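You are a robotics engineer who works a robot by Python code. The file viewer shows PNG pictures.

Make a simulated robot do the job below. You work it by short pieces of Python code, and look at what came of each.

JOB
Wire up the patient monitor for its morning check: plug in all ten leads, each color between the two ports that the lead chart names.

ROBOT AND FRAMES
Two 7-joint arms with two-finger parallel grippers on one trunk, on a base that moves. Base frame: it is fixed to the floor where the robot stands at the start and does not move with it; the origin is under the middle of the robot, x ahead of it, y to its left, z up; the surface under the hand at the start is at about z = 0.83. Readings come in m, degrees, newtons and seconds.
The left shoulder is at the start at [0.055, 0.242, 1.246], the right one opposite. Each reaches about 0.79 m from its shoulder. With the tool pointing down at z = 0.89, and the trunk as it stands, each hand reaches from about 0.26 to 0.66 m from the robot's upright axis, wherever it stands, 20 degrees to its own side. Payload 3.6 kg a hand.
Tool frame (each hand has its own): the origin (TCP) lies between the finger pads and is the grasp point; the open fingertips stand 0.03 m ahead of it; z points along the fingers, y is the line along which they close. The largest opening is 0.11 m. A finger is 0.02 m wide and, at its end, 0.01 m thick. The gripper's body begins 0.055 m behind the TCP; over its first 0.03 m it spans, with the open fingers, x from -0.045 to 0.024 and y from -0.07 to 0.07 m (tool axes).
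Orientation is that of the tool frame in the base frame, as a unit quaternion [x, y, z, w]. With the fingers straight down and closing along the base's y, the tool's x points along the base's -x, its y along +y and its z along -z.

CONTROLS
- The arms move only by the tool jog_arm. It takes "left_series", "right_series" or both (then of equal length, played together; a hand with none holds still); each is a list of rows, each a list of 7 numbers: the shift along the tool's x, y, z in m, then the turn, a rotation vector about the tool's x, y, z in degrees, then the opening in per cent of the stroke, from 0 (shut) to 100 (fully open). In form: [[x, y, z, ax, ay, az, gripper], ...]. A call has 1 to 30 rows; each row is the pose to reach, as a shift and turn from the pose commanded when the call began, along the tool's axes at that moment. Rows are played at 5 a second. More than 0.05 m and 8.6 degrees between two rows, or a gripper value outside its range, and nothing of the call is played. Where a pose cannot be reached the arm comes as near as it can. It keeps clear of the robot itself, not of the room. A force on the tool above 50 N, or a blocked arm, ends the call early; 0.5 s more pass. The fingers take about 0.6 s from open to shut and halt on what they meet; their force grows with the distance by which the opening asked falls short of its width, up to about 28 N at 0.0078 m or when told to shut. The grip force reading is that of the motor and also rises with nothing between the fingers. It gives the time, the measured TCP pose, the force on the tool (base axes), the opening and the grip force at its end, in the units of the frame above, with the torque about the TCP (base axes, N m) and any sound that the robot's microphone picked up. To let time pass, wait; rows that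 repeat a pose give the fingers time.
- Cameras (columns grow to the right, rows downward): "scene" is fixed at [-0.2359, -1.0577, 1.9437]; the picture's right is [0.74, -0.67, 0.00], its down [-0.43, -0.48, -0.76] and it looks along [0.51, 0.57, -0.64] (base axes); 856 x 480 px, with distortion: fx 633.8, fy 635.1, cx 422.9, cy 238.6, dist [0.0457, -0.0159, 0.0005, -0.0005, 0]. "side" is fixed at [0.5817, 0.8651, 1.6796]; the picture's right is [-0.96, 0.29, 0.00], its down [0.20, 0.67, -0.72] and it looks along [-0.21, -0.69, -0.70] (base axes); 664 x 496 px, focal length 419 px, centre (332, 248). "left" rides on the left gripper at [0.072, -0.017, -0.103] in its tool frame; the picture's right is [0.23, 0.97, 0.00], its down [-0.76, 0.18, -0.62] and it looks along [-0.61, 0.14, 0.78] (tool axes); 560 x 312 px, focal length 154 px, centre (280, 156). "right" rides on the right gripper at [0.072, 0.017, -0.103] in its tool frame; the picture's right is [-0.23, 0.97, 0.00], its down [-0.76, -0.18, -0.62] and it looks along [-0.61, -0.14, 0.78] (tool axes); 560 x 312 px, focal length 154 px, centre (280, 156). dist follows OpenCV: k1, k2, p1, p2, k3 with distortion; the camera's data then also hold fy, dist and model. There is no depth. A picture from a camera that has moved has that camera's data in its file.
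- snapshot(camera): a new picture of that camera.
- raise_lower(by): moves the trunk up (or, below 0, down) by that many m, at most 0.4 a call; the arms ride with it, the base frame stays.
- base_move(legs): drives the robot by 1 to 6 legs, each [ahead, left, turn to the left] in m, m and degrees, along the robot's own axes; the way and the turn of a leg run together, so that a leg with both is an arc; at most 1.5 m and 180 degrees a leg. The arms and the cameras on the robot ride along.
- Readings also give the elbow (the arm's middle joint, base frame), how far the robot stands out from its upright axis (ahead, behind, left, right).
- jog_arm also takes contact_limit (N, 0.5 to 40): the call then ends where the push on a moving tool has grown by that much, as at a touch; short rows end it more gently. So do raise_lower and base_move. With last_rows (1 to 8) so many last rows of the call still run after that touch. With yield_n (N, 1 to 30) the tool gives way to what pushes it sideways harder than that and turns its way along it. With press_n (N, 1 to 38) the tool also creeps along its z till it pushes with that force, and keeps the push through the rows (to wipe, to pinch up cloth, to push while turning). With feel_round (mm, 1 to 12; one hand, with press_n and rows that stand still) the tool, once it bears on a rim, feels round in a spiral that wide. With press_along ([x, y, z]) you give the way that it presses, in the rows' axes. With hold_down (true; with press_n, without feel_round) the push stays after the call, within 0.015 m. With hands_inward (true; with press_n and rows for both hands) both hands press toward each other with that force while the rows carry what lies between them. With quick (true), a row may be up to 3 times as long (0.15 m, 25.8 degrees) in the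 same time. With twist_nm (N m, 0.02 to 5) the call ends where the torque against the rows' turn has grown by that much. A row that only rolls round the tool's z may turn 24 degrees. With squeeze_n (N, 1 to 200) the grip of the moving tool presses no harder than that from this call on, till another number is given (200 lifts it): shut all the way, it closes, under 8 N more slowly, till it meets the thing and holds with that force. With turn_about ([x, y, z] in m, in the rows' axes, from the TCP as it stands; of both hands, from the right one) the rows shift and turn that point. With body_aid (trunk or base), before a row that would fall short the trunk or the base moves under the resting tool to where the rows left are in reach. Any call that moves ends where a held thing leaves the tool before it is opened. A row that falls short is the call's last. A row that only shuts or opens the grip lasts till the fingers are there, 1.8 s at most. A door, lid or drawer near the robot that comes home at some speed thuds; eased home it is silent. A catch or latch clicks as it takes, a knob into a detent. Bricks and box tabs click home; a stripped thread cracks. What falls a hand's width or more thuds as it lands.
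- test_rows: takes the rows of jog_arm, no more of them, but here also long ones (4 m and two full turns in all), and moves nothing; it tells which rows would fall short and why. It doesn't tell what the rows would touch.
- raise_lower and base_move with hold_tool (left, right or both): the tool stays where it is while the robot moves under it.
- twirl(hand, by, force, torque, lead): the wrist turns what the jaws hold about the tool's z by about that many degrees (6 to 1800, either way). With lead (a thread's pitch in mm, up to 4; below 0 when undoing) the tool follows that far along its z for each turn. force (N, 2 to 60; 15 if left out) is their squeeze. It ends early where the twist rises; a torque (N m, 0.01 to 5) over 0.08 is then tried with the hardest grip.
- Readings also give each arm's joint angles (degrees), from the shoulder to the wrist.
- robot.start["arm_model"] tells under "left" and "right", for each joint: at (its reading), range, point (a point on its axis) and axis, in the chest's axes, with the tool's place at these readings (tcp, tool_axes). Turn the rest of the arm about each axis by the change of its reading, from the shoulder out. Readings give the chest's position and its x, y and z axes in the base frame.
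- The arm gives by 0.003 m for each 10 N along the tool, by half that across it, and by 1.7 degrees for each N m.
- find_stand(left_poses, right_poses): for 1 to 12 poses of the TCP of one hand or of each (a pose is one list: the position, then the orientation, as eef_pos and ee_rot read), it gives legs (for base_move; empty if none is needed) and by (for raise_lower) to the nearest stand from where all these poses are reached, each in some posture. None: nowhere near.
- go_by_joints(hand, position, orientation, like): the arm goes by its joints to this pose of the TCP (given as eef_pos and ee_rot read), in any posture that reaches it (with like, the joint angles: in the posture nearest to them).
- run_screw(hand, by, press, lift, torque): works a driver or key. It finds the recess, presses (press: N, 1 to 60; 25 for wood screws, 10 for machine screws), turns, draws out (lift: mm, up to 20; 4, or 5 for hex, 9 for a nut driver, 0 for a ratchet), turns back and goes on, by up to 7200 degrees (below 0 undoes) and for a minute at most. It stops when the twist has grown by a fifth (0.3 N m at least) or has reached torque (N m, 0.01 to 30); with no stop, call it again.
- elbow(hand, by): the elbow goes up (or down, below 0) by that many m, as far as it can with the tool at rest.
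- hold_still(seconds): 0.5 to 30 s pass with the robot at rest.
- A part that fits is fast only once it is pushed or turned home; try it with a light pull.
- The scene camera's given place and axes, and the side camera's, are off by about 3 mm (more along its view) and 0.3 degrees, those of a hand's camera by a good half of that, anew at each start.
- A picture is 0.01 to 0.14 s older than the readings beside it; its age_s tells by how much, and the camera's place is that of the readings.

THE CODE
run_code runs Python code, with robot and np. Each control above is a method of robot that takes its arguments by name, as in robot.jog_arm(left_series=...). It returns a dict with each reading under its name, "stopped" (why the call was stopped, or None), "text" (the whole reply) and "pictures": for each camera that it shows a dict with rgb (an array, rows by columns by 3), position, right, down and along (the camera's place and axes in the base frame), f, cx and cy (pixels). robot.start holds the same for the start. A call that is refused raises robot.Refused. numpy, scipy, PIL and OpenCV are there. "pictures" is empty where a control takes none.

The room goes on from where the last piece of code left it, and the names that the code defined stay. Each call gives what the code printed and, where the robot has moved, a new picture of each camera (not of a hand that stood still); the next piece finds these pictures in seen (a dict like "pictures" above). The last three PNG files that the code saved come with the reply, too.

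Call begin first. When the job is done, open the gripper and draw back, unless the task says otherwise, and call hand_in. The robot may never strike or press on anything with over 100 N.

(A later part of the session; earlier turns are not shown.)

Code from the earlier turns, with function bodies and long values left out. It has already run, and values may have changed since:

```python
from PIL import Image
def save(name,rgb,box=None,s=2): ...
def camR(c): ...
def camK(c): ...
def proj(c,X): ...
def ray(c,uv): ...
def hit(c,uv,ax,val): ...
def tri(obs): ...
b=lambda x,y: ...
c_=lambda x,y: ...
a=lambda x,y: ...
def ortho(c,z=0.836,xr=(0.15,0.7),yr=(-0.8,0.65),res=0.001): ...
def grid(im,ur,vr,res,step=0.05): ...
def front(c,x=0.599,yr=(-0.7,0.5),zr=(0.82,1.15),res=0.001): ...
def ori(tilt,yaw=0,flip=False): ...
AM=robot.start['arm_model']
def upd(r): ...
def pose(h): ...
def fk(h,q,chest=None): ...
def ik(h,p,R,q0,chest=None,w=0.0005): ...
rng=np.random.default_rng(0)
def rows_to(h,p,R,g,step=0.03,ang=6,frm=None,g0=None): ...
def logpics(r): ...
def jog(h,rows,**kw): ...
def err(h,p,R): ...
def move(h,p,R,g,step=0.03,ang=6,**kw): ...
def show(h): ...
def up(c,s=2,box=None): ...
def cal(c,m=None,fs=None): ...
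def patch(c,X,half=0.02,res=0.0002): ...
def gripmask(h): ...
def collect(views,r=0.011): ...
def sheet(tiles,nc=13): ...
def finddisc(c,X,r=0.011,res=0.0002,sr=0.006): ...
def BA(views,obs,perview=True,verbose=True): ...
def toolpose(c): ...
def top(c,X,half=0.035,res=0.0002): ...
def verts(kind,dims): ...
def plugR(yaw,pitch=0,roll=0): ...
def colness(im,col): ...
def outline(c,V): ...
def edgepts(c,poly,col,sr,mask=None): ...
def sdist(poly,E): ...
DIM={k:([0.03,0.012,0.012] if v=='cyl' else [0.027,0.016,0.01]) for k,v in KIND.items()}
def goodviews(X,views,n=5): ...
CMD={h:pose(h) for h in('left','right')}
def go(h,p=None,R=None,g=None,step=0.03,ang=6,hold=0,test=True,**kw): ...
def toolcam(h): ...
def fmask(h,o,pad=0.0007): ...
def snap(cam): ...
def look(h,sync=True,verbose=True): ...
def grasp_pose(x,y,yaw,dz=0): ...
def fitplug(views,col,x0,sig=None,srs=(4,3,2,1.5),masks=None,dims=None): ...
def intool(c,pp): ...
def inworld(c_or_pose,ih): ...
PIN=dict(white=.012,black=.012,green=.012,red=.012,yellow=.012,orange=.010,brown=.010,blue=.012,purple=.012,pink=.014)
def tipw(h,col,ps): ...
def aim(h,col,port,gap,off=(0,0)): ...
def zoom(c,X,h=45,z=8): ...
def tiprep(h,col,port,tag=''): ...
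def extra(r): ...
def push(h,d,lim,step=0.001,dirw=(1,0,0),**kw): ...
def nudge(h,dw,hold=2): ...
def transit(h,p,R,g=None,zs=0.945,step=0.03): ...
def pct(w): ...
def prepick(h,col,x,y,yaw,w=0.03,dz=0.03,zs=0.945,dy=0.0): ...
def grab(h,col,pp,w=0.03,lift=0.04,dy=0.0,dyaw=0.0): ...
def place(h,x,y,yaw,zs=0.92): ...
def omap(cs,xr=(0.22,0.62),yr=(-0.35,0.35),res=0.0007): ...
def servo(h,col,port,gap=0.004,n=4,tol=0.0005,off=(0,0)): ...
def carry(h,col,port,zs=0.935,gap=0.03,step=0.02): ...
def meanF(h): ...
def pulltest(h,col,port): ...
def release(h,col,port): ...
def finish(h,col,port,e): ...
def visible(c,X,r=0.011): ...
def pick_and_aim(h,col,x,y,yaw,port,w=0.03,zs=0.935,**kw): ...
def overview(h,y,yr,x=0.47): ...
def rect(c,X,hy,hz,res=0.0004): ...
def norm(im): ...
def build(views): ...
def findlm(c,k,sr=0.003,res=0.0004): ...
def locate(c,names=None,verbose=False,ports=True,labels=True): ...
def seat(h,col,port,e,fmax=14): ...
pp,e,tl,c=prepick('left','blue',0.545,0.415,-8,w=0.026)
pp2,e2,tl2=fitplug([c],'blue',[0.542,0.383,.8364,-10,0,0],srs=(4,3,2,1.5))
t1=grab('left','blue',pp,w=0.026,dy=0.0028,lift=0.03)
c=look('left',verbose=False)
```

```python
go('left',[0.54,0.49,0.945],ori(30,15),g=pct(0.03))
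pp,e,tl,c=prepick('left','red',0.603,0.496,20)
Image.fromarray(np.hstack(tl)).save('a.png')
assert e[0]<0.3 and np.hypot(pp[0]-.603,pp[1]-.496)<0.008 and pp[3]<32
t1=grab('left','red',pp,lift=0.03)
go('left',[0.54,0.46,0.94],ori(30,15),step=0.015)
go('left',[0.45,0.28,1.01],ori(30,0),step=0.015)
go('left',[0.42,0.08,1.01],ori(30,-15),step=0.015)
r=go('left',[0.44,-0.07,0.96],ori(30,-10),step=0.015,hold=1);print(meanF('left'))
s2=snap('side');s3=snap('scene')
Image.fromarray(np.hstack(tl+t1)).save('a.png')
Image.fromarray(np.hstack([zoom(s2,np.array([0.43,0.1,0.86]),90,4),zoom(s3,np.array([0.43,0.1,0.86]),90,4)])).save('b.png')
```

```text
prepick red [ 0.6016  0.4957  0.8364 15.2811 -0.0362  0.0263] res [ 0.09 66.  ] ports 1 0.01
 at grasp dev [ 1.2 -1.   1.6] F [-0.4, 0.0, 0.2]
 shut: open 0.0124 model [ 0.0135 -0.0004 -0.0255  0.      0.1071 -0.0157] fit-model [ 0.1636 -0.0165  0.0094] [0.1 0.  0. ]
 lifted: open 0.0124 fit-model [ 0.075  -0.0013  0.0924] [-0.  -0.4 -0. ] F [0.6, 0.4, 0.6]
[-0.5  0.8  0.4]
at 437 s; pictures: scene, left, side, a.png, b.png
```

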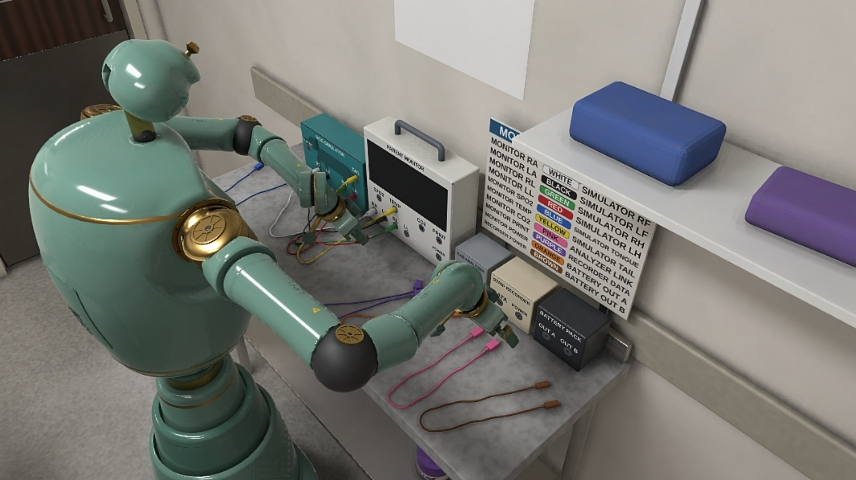

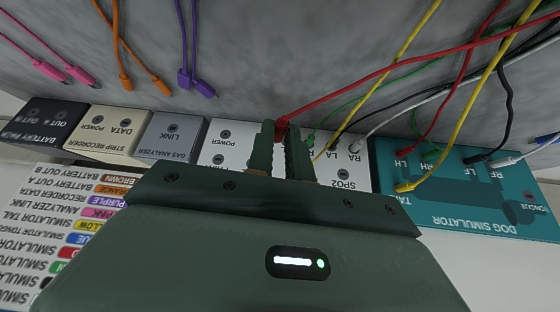

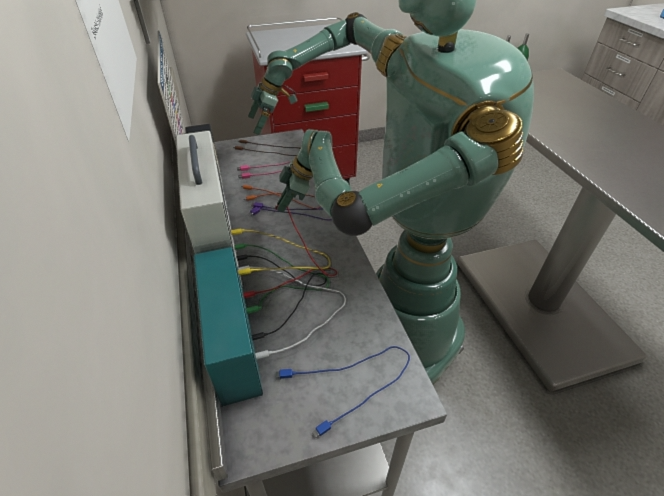

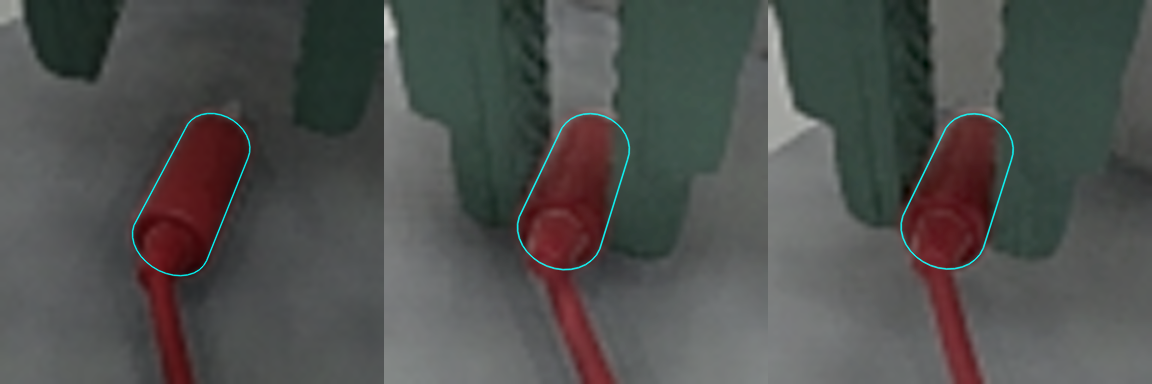

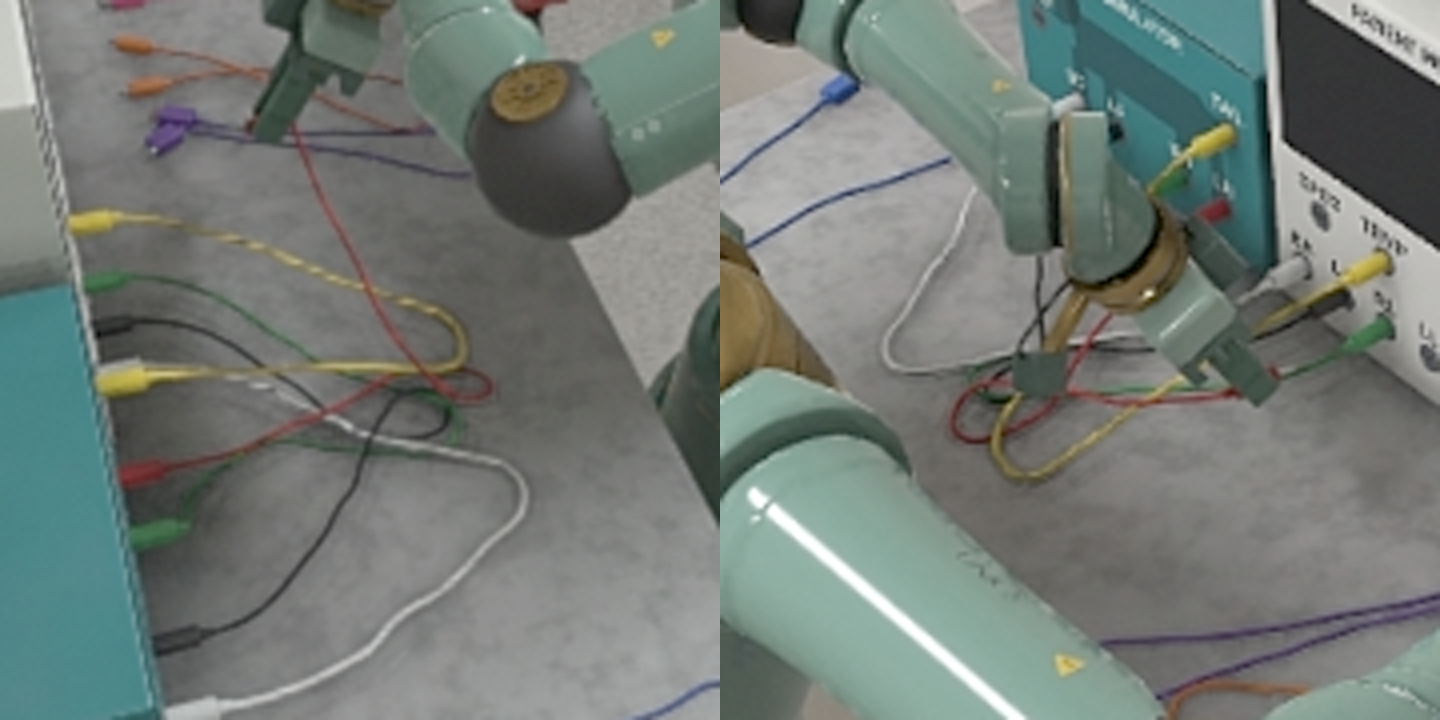

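```python
go('left',[0.46,-0.068,0.90],ori(30,0),step=0.015)
p,R=aim('left','red','LL',0.012); r=go('left',p,R,step=0.005,contact_limit=4); print(meanF('left'))
c,e=servo('left','red','LL')
s2=snap('side');s3=snap('scene')
Image.fromarray(np.hstack([zoom(s2,np.array([0.5,0.03,0.86]),90,4),zoom(s3,np.array([0.5,0.03,0.86]),90,4)])).save('b.png')
```

```text
[ 0.7  0.4 -0.9]
 servo tip [-6.06  1.2   2.27] rot [-0.27 -0.15 -0.25] 9 0.8 rd [ 0.8  1.3 -0.5]
 servo tip [-4.53 -0.11  0.4 ] rot [ 0.09  0.15 -0.26] 9 0.59 rd [ 0.4  0.2 -1.5]
at 445 s; pictures: scene, left, side, b.png
```

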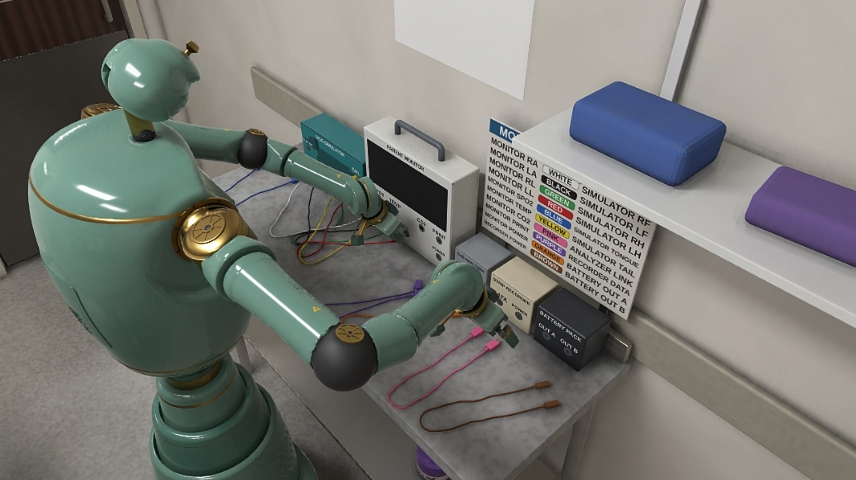

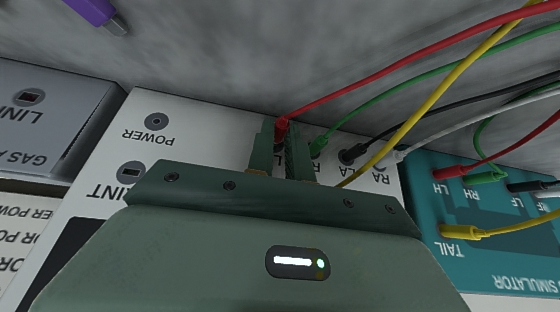

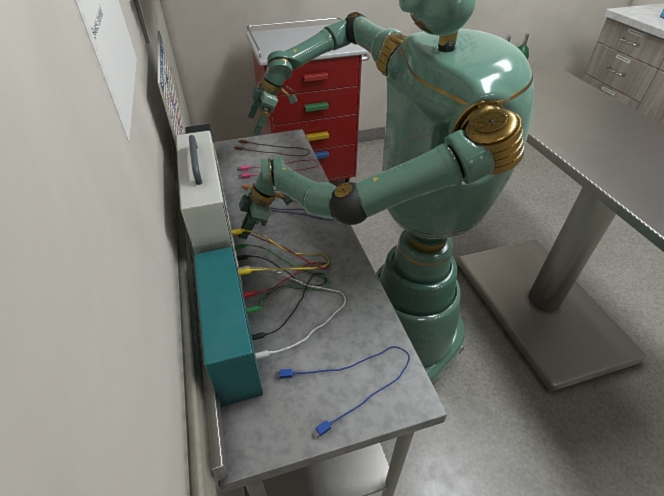

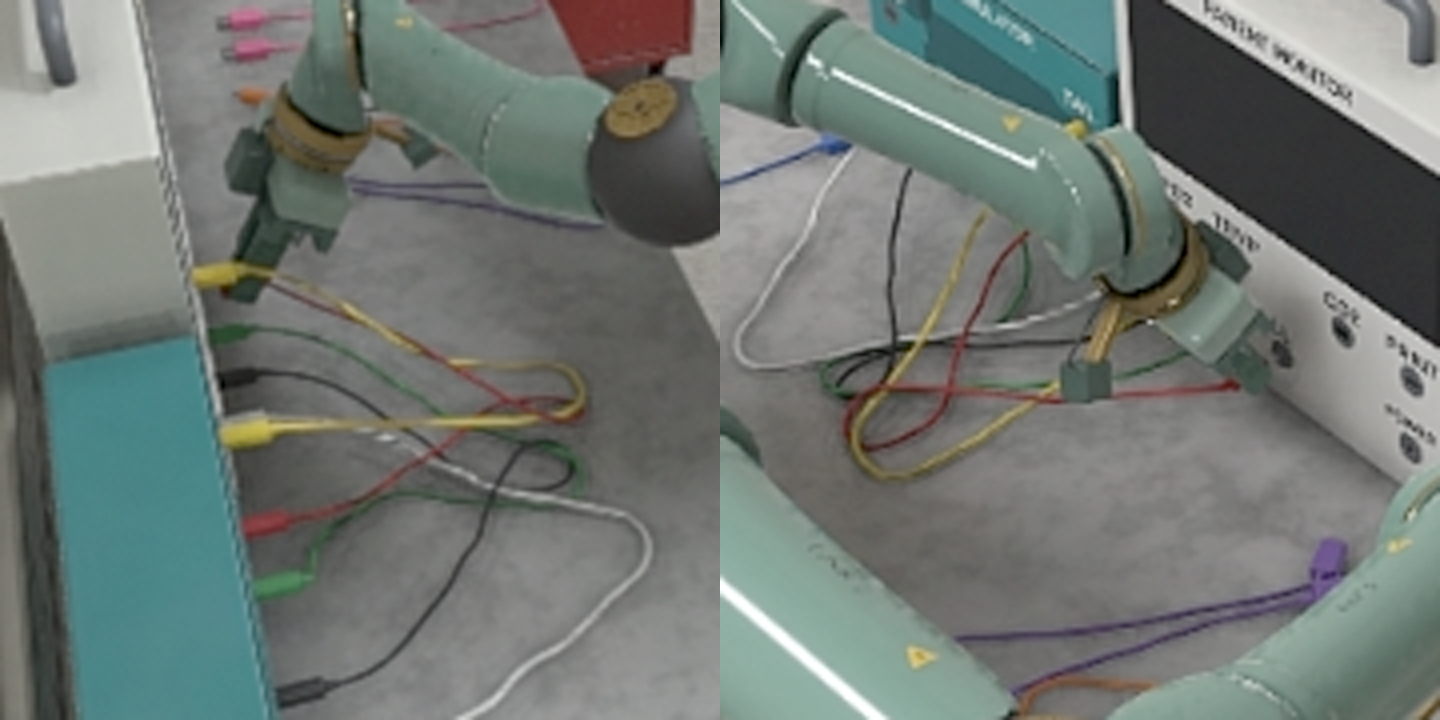

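```python
c=finish('left','red','LL',e)
assert c is not None
go('left',[0.52,-0.07,1.02]); go('left',[0.49,0.36,1.02])
DIM['blue']=[0.027,0.016,0.0117];DIM['purple']=[0.027,0.016,0.0117]
pp,e,tl,c=prepick('left','blue',0.542,0.383,-10,w=0.03)
Image.fromarray(np.hstack(tl)).save('a.png')
```

```text
push [] F [-4.6, 1.7, 2.1]
 in tip [4.83 0.16 0.17] rot [ 0.23  0.4  -0.08] F [-4.6, 1.7, 2.1] open 0.0124 9
 F [-4.8  1.5  0.4]
push ['heard: snap'] F [-14.6, 5.0, 1.5]
 seat tip [11.71 -0.05  0.04] rot [0.19 0.63 0.14] F [-13.7, 3.9, 0.9] open 0.0124 8
heard snap: True depth short by 0.29
 before pull tip [11.82 -0.02  0.05] rot [0.18 0.64 0.05] F [-14.4, 4.5, 1.4] open 0.0124 8
 pulled tip [11.74 -0.11  0.06] rot [ 0.17 -0.02  0.19] F [1.6, 3.0, 2.0] open 0.0124 7
 pull F [1.6 3.  2. ] moved -0.08
 relaxed [1.4, 1.8, -0.3]
prepick blue [  0.5419   0.3828   0.8364 -11.1154   0.0276   0.128 ] res [ 0.11 78.  ] ports 4 0.28
at 464 s; pictures: scene, left, side, a.png
```

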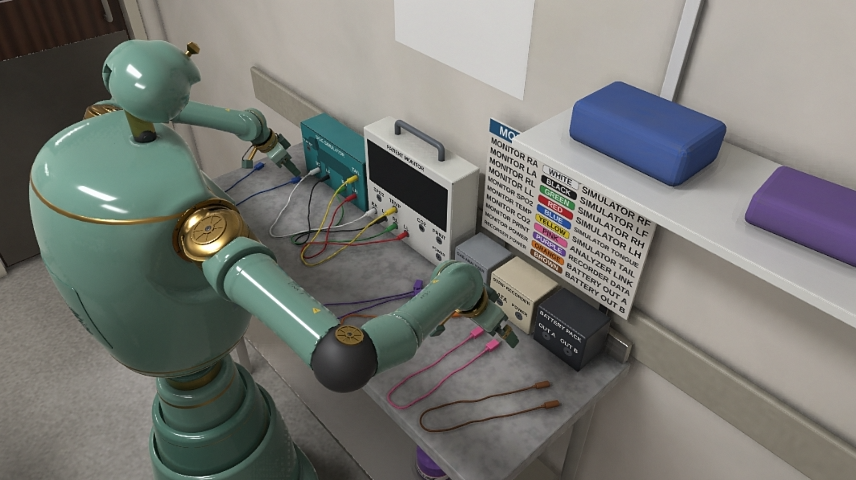

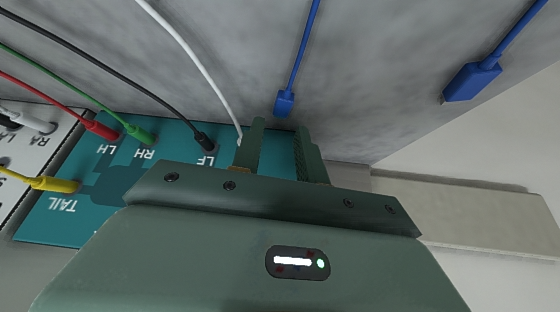

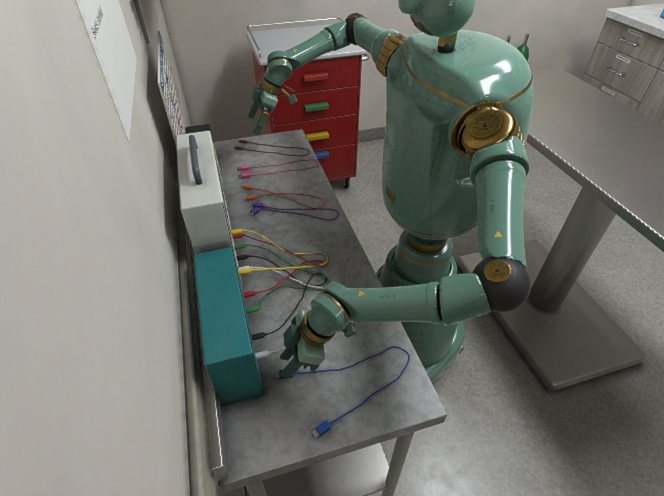

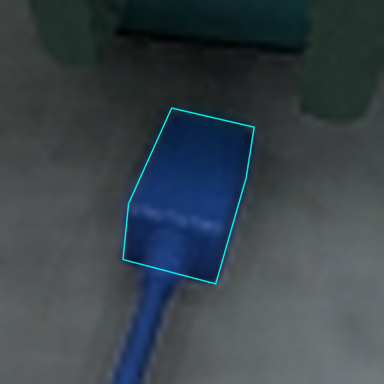

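```python
pp,e,tl,c=prepick('left','blue',0.495,0.522,18,w=0.03,zs=0.92)
assert e[0]<0.3 and np.hypot(pp[0]-.495,pp[1]-.522)<0.008
t1=grab('left','blue',pp,lift=0.025)
c=place('left',0.535,0.445,5,zs=0.885)
go('left',[0.51,0.41,0.93],ori(30,0),hold=1); c=look('left',verbose=False)
pp,e,tl2=fitplug([c],'blue',[0.542,0.383,.8364,-10,0,0],srs=(6,4,3,2,1.5));print(pp,e)
Image.fromarray(np.hstack(tl+t1+tl2)).save('a.png')
```

```text
prepick blue [ 0.4967  0.5218  0.8364 18.361  -0.0644  0.2115] res [ 0.1 77. ] ports 2 0.46
 at grasp dev [-1.4 -1.2 -0.3] F [-1.3, 0.7, -0.3]
 shut: open 0.0159 model [ 0.0151 -0.0004 -0.0249 -0.0005  0.1584  0.1963] fit-model [-0.3138 -0.3916 -0.0956] [ 0.2 -0.2 -0.3]
 lifted: open 0.0159 fit-model [ 0.0665 -0.187  -0.5368] [ 0.1 -1.9 -0.1] F [0.4, -0.3, 0.0]
[  0.5418   0.383    0.8364 -10.849   -0.0054   0.0481   0.027    0.0159   0.0117] (np.float64(0.09740572094514284), 73)
at 478 s; pictures: scene, left, side, a.png
```

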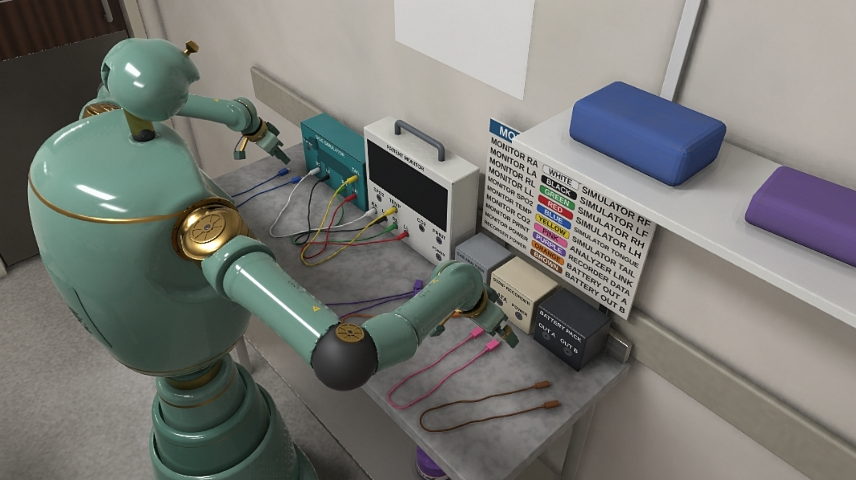

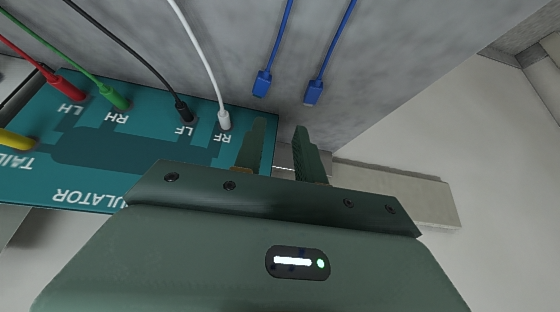

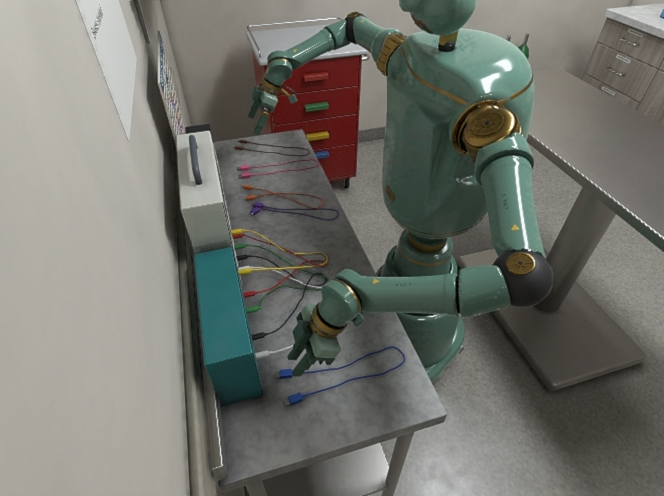

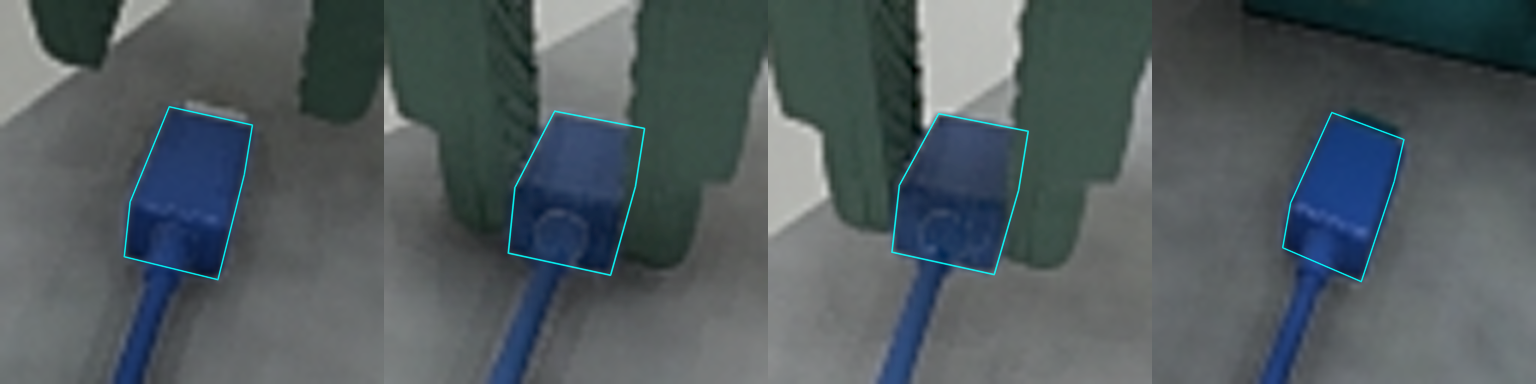

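```python
pp,e,tl,c=prepick('left','blue',pp[0],pp[1],pp[3],w=0.029,zs=0.92)
assert e[0]<0.3
t1=grab('left','blue',pp,w=0.029)
go('left',[0.50,0.37,0.95],ori(30,-10),step=0.015)
go('left',[0.455,0.2,0.99],ori(30,-20),step=0.015)
go('left',[0.46,0.05,0.98],ori(30,-10),step=0.015)
t2=carry('left','blue','SPO2',zs=0.95,step=0.012); print(meanF('left')); c,e=servo('left','blue','SPO2')
s2=snap('side');s3=snap('scene')
Image.fromarray(np.hstack(tl+t1+t2)).save('a.png')
Image.fromarray(np.hstack([zoom(s2,np.array([0.45,0.25,0.86]),120,3),zoom(s3,np.array([0.5,0.15,0.86]),90,4)])).save('b.png')
```

```text
prepick blue [  0.5416   0.3823   0.8364 -10.9327   0.0261  -0.1382] res [ 0.1 81. ] ports 3 0.27
 at grasp dev [0.9 0.6 1.3] F [0.1, -1.5, 0.4]
 shut: open 0.016 model [ 0.0143 -0.0004 -0.0258  0.0001  0.0422 -0.1804] fit-model [ 0.524  -0.2944  0.026 ] [ 0.1 -0.1 -0.2]
 lifted: open 0.016 fit-model [ 0.1662 -0.1797  0.1166] [ 0.2 -0.  -0.2] F [-0.2, -0.3, -1.4]
 carried F [0.0, 0.4, -0.1] open 0.0159
 in hand fit-model [ 0.2891 -0.0718  0.2288] [ 0.1 -1.2 -0.2]
[-0.5  0.3  0.1]
 servo tip [-3.57  0.54 -0.13] rot [ 0.17 -0.32  0.22] 14 0.51 rd [ 1.2  0.  -0.3]
 servo tip [-3.88 -0.48 -0.99] rot [-0.19  0.03  0.19] 14 0.51 rd [1.  0.5 0.2]
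 servo tip [-3.8  -0.16 -0.71] rot [-0.19  0.03  0.22] 15 0.5 rd [ 1.   0.2 -0. ]
 servo tip [-3.49 -0.35 -0.41] rot [-0.19  0.05 -0.28] 14 0.51 rd [ 0.8  0.3 -0.3]
at 499 s; pictures: scene, left, side, a.png, b.png
```

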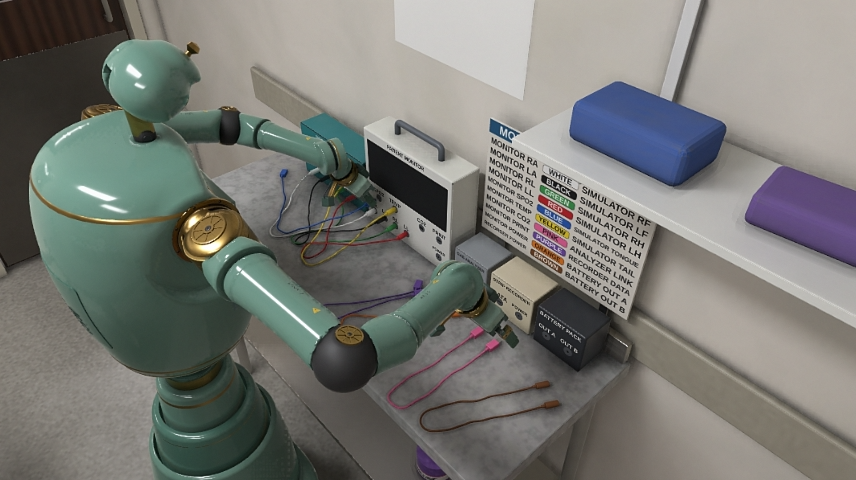

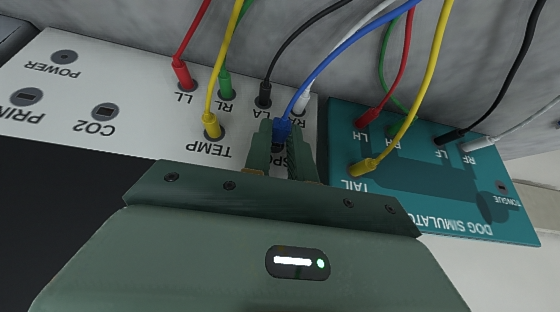

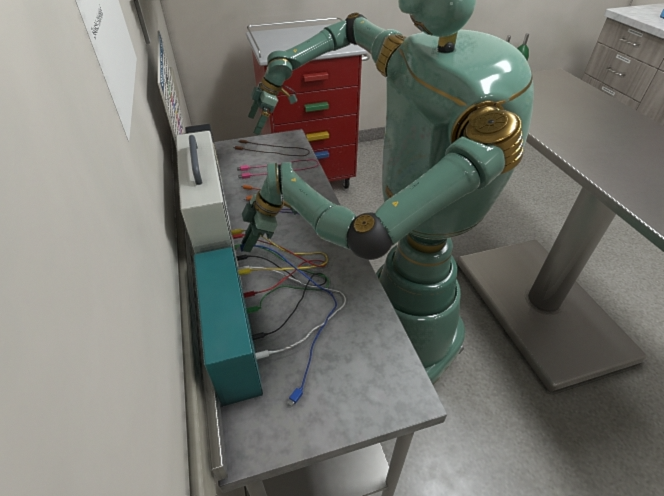

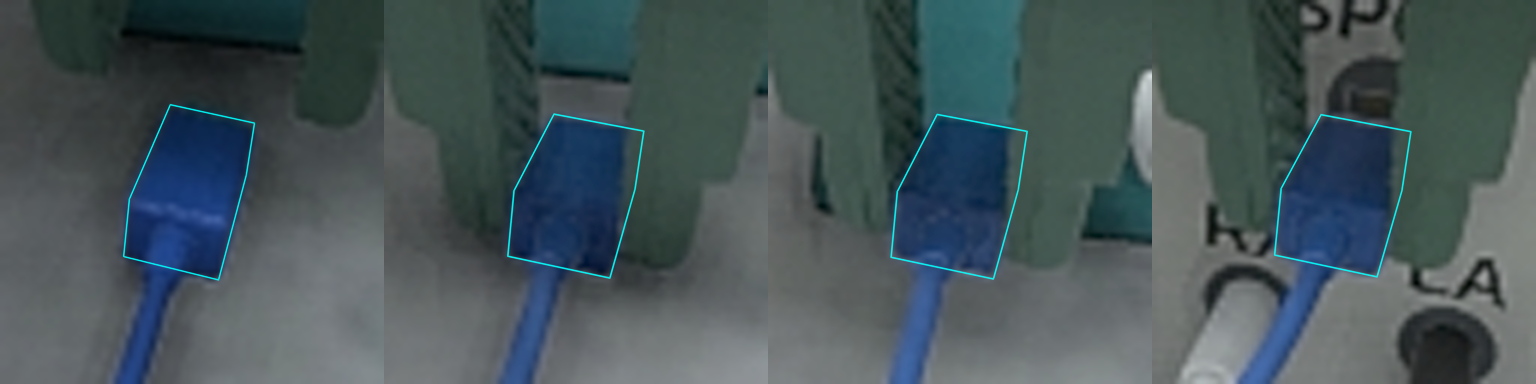

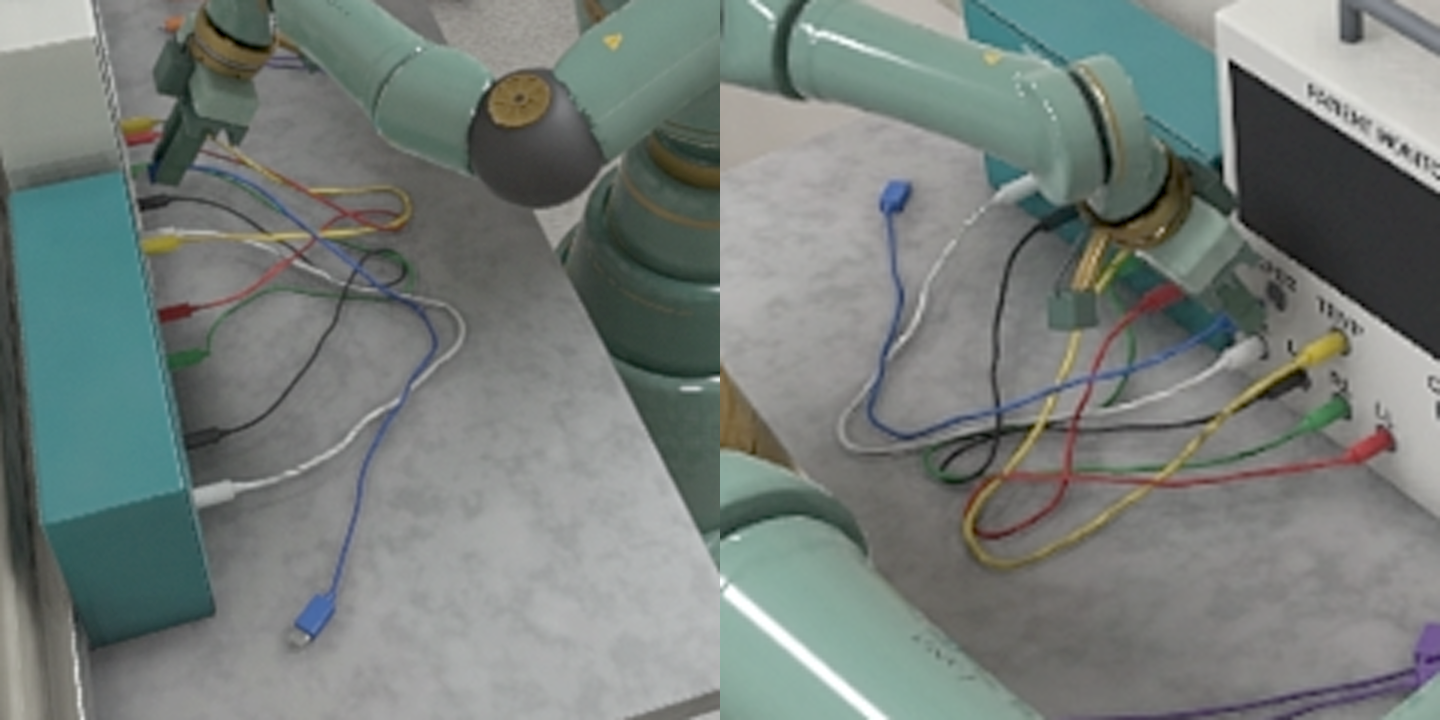

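```python
ok=seat('left','blue','SPO2',e); print(ok)
if ok:
    assert pulltest('left','blue','SPO2'); release('left','blue','SPO2')
    go('left',[0.50,0.06,1.02]); go('left',[0.49,0.40,1.0]); c=overview('left',0.42,(0,0.6),x=0.49)
```

```text
push [] F [-3.5, 0.9, -0.8]
 in tip [ 4.56 -0.12 -0.14] rot [-0.17  0.2  -0.25] F [-3.5, 0.9, -0.8] open 0.0159 14
 F [-5.   0.5 -0.3]
push ['heard: snap'] F [-11.6, 2.2, -1.7]
 seat tip [11.74 -0.21 -0.19] rot [-0.08  0.83 -0.25] F [-12.7, 3.4, -0.4] open 0.0159 15
heard snap: True depth short by 0.26
True
 before pull tip [11.75 -0.21 -0.19] rot [-0.07  0.84 -0.25] F [-13.3, 2.7, -0.1] open 0.0159 15
 pulled tip [11.75 -0.19 -0.08] rot [-0.07 -0.14 -0.26] F [2.1, -0.1, 1.4] open 0.0159 16
 pull F [ 2.1 -0.1  1.4] moved 0.0
 relaxed [1.8, -0.6, 1.2]
off target [-2.1 -1.   3.8] [0.1129 0.3028 0.0199]
at 516 s; pictures: scene, left, side, b.png
```

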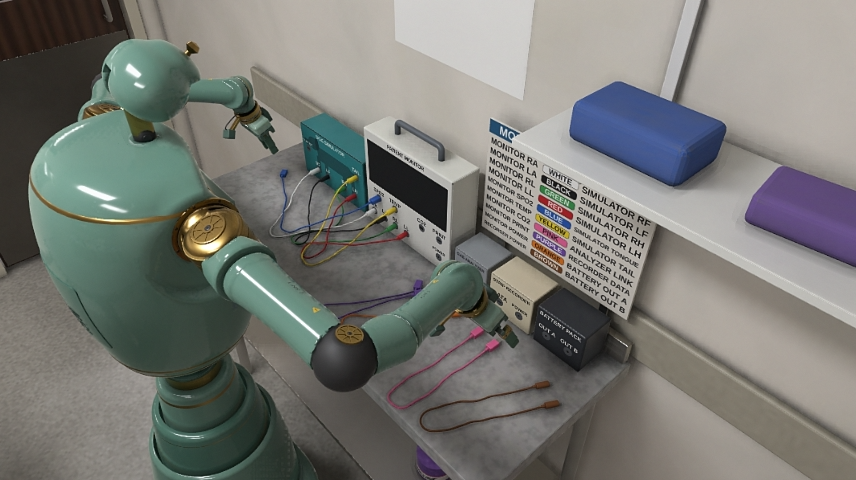

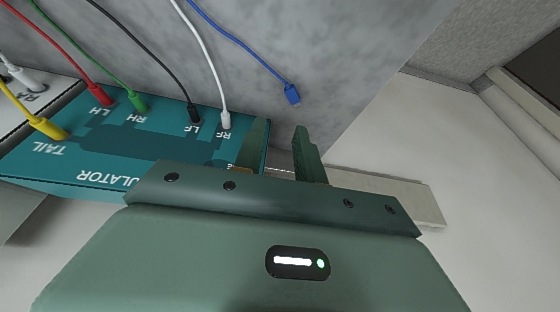

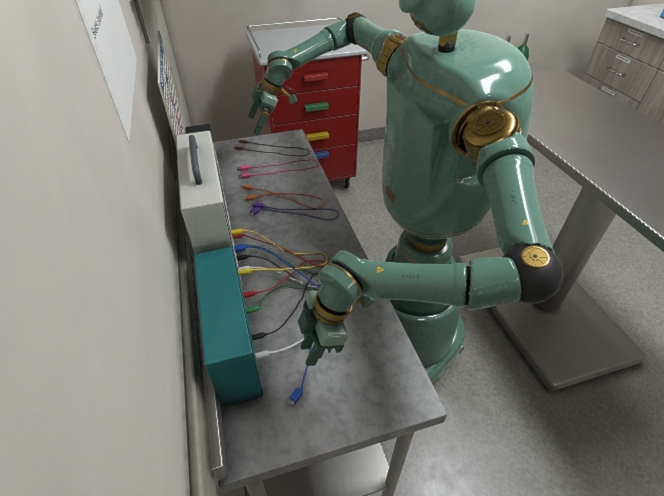

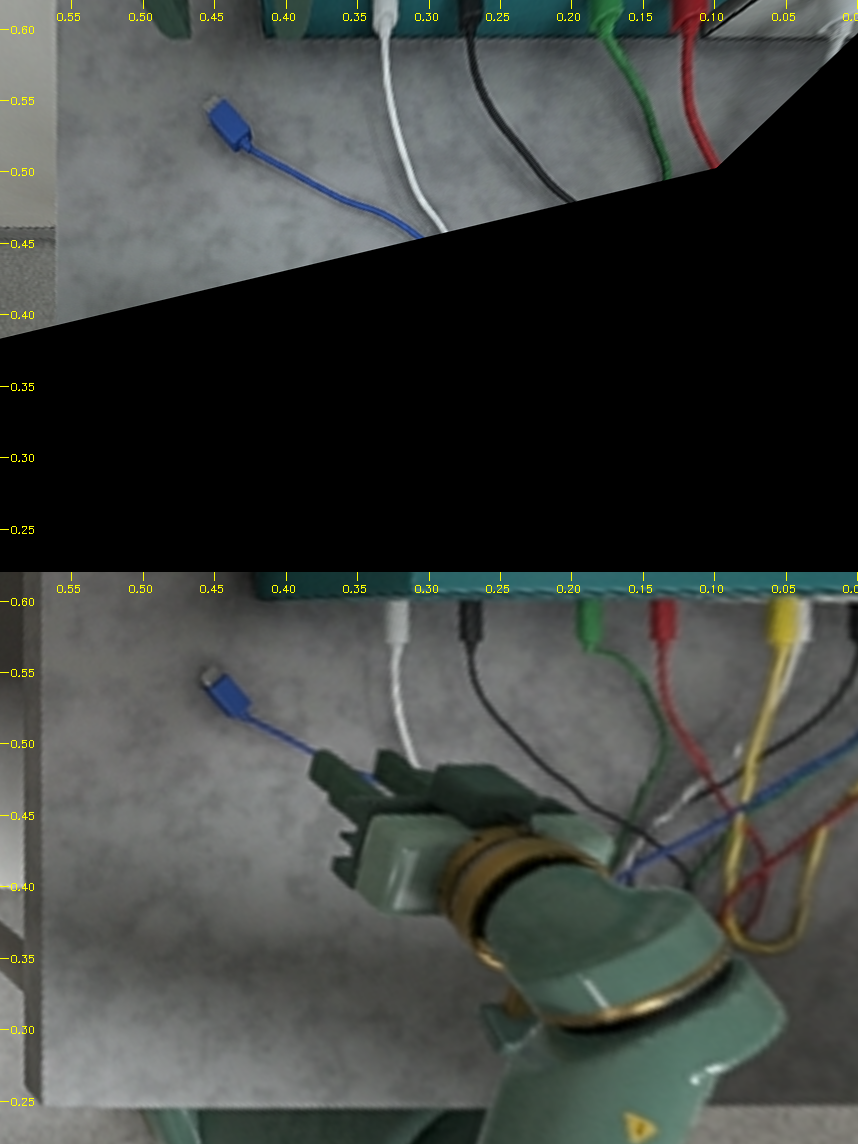

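```python
pp,e,tl=fitplug([c],'blue',[0.532,0.439,.8364,38,0,0],srs=(6,4,3,2,1.5));print(pp,e)
e=pick_and_aim('left','blue',pp[0],pp[1],pp[3],'TONGUE',zs=0.95)
```

```text
[ 0.5321  0.439   0.8364 38.6672 -0.0187 -0.2777  0.0269  0.0157  0.0116] (np.float64(0.15682025313686748), 56)
off target [ 2.4684 -0.4396 -3.2   ] [-0.2204  0.2005  0.2136]
prepick blue [ 0.5315  0.438   0.8364 41.0415 -0.0902  0.0105] res [ 0.1 78. ] ports 1 0.02
 at grasp dev [ 1.3 -1.2  0.9] F [0.3, 0.6, 0.3]
 shut: open 0.0161 model [ 0.0137 -0.0004 -0.0268  0.     -0.0137  0.198 ] fit-model [0.7083 0.0572 0.0273] [ 0.1 -0.1 -0.3]
 lifted: open 0.016 fit-model [ 0.4965 -0.0105  0.3356] [ 0.1 -2.4 -0.2] F [0.6, -0.3, -0.4]
 carried F [0.8, 0.8, -0.3] open 0.0161
 in hand fit-model [ 0.4878 -0.2431  0.5362] [ 0.4 -0.8 -0.3]
 servo tip [-3.32  0.4   0.19] rot [ 0.02  0.15 -0.07] 4 0.12 rd [ 0.4 -0.2 -0. ]
at 529 s; pictures: scene, left, side, a.png
```

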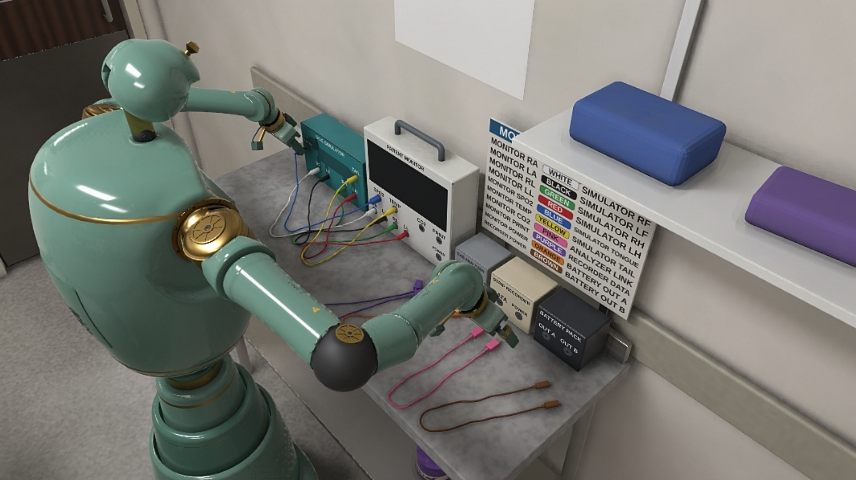

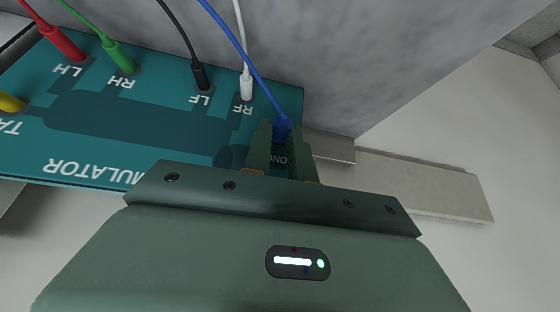

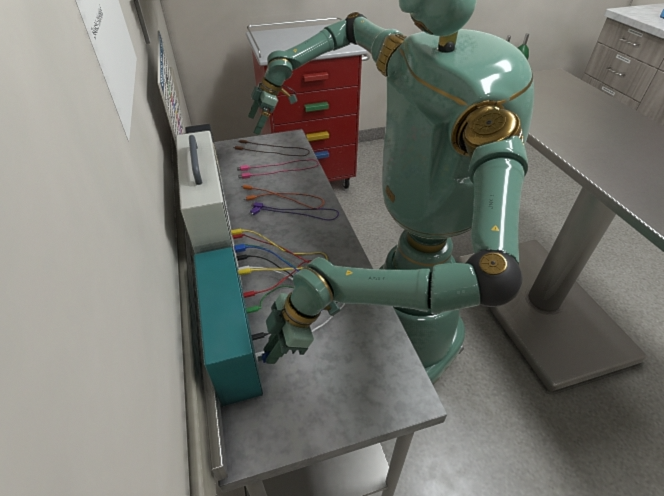

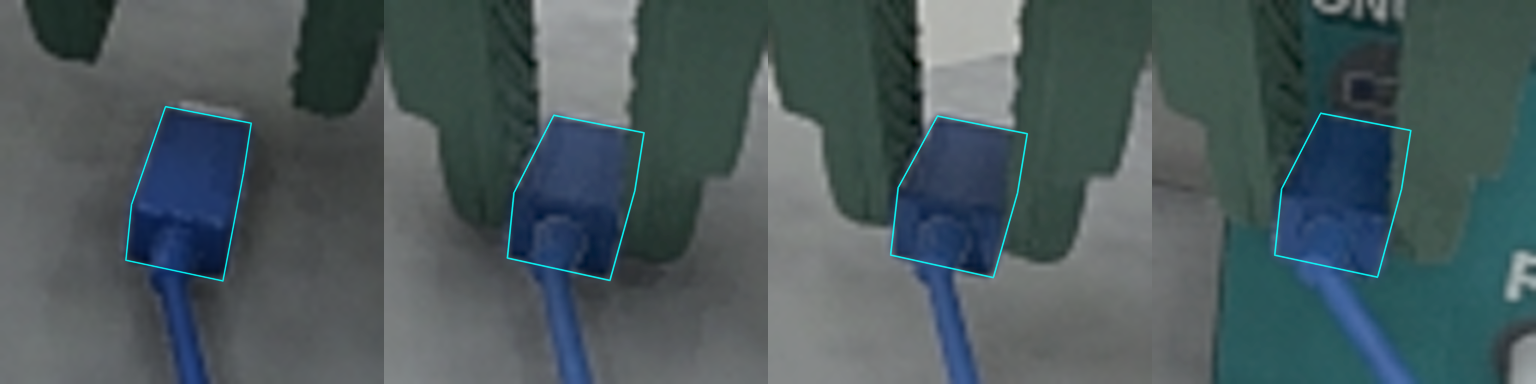

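```python
c=finish('left','blue','TONGUE',e)
assert c is not None
go('left',[0.47,0.38,1.04],ori(30),hold=1)
go('right',[0.46,-0.33,0.97],ori(15),hold=1); c=look('right'); show('right')
Image.fromarray(omap([c,snap('scene')],yr=(-0.72,-0.05),res=0.0006)).save('b.png')
for x,y,z,yw in ((0.571,-0.598,0.895,0),(0.48,-0.645,0.8625,-25),(0.571,-0.538,0.895,0),(0.5,-0.6,0.8625,-28)):
    print(y,robot.test_rows(right_series=rows_to('right',[x,y,z],ori(30,yw),27,frm=CMD['right']))['text'])
rg=np.array(AM['right']['range'])
for p in ([0.571,-0.598,0.895],[0.5,-0.4,0.93]):
    sols=[]
    for i in range(40):
        q,er=ik('right',np.array(p),ori(30),rng.uniform(rg[:,0],rg[:,1]))
        if er<1e-3 and all(np.abs(q-s).max()>25 for s in sols):
            sols.append(q);print(p,q.round(0),fk('right',q)[2][3])
```

```text
push ["stopped in row 10 (left hand): the force on the tool changed by as much as was asked; the commanded pose now lies on the row's line, as far along as the tool got"] F [-1.2, -0.3, 1.1]
 in tip [3.38 0.13 0.47] rot [-0.1   0.49 -0.03] F [-1.2, -0.3, 1.1] open 0.016 4
 F [-2.1 -1.1 -0.9]
push ['heard: snap'] F [-10.9, 0.9, -0.8]
 seat tip [10.87 -0.37  0.11] rot [ 0.04  0.54 -0.47] F [-12.5, -0.1, -0.8] open 0.016 5
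push [] F [-19.1, -0.7, 0.1]
 seat tip [11.24 -0.43  0.28] rot [ 0.07  0.94 -0.61] F [-19.6, -0.6, 1.4] open 0.016 5
heard snap: True depth short by 0.76
 before pull tip [11.25 -0.43  0.28] rot [ 0.08  0.95 -0.61] F [-19.5, 0.2, 1.1] open 0.016 5
 pulled tip [10.69 -0.25  0.37] rot [ 0.08 -0.31 -0.31] F [4.4, 2.1, -0.8] open 0.016 5
 pull F [ 4.4  2.1 -0.8] moved -0.56
 relaxed [0.0, 0.0, -0.5]
loc ['LINK', 'DATA', 'RPOWER', 'll_', 'temp_', 'data_'] 0.19 [-0.88 -0.1  -0.5 ] [0.03 0.04 0.1 ]
 true-cmd [0.7 0.  1. ] [ 0.03  0.05 -0.03]
right p [ 0.4616 -0.329   0.9707] rot err [ 0.03 15.07 -0.11] F [0.3, -0.2, 0.6] open 0.11 gf 0.1 q [105.7, 64.0, -120.9, 113.3, -126.9, 69.4, -144.2] elb [0.2163, -0.5118, 1.2626]
-0.598 right hand would fall short: row 7, 8, 9, 10 (row 7: joint 7 at its end (1 is at the shoulder); short by 0.023 m and 1.0 degrees; another posture of the arm reaches the last pose; with body_aid the robot looks for a place from which the rows are in reach)
-0.645 every row is in reach
-0.538 right hand would fall short: row 8, 9 (row 8: joint 7 at its end (1 is at the shoulder); short by 0.021 m and 1.0 degrees; another posture of the arm reaches the last pose; with body_aid the robot looks for a place from which the rows are in reach)
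-0.6 every row is in reach
[0.571, -0.598, 0.895] [ 74.  18.  97.  41. 112.  74.  86.] [ 0.3214 -0.3675  1.1421]
[0.571, -0.598, 0.895] [ 46.  40.   1.  41.  66. -75. -12.] [ 0.2329 -0.4433  1.0878]
[0.571, -0.598, 0.895] [ 65.  57. -75.  41. -92.  49. 142.] [ 0.2268 -0.4876  1.1573]
[0.5, -0.4, 0.93] [106. -14. 133. 105. -35. -62. -94.] [ 0.3612 -0.1862  1.2847]
[0.5, -0.4, 0.93] [ 38.  67. -48. 105.  69. -68.  55.] [ 0.1467 -0.522   1.1419]
[0.5, -0.4, 0.93] [  81.   72. -101.  104. -140.   52. -144.] [ 0.1745 -0.5296  1.2123]
[0.5, -0.4, 0.93] [-57. 126.  18. 105.  54. -26.  88.] [ 0.2377 -0.4888  1.3136]
[0.5, -0.4, 0.93] [ 29.  -5.  35. 104. 139. 119. 104.] [ 0.202  -0.2331  0.9731]
[0.5, -0.4, 0.93] [ -57.  125.   19.  104. -139.   27. -107.] [ 0.2358 -0.4907  1.3113]
[0.5, -0.4, 0.93] [107. -14. 134. 105. 111.  61.  52.] [ 0.3614 -0.1898  1.2888]
at 548 s; pictures: scene, right, left, side, b.png
```

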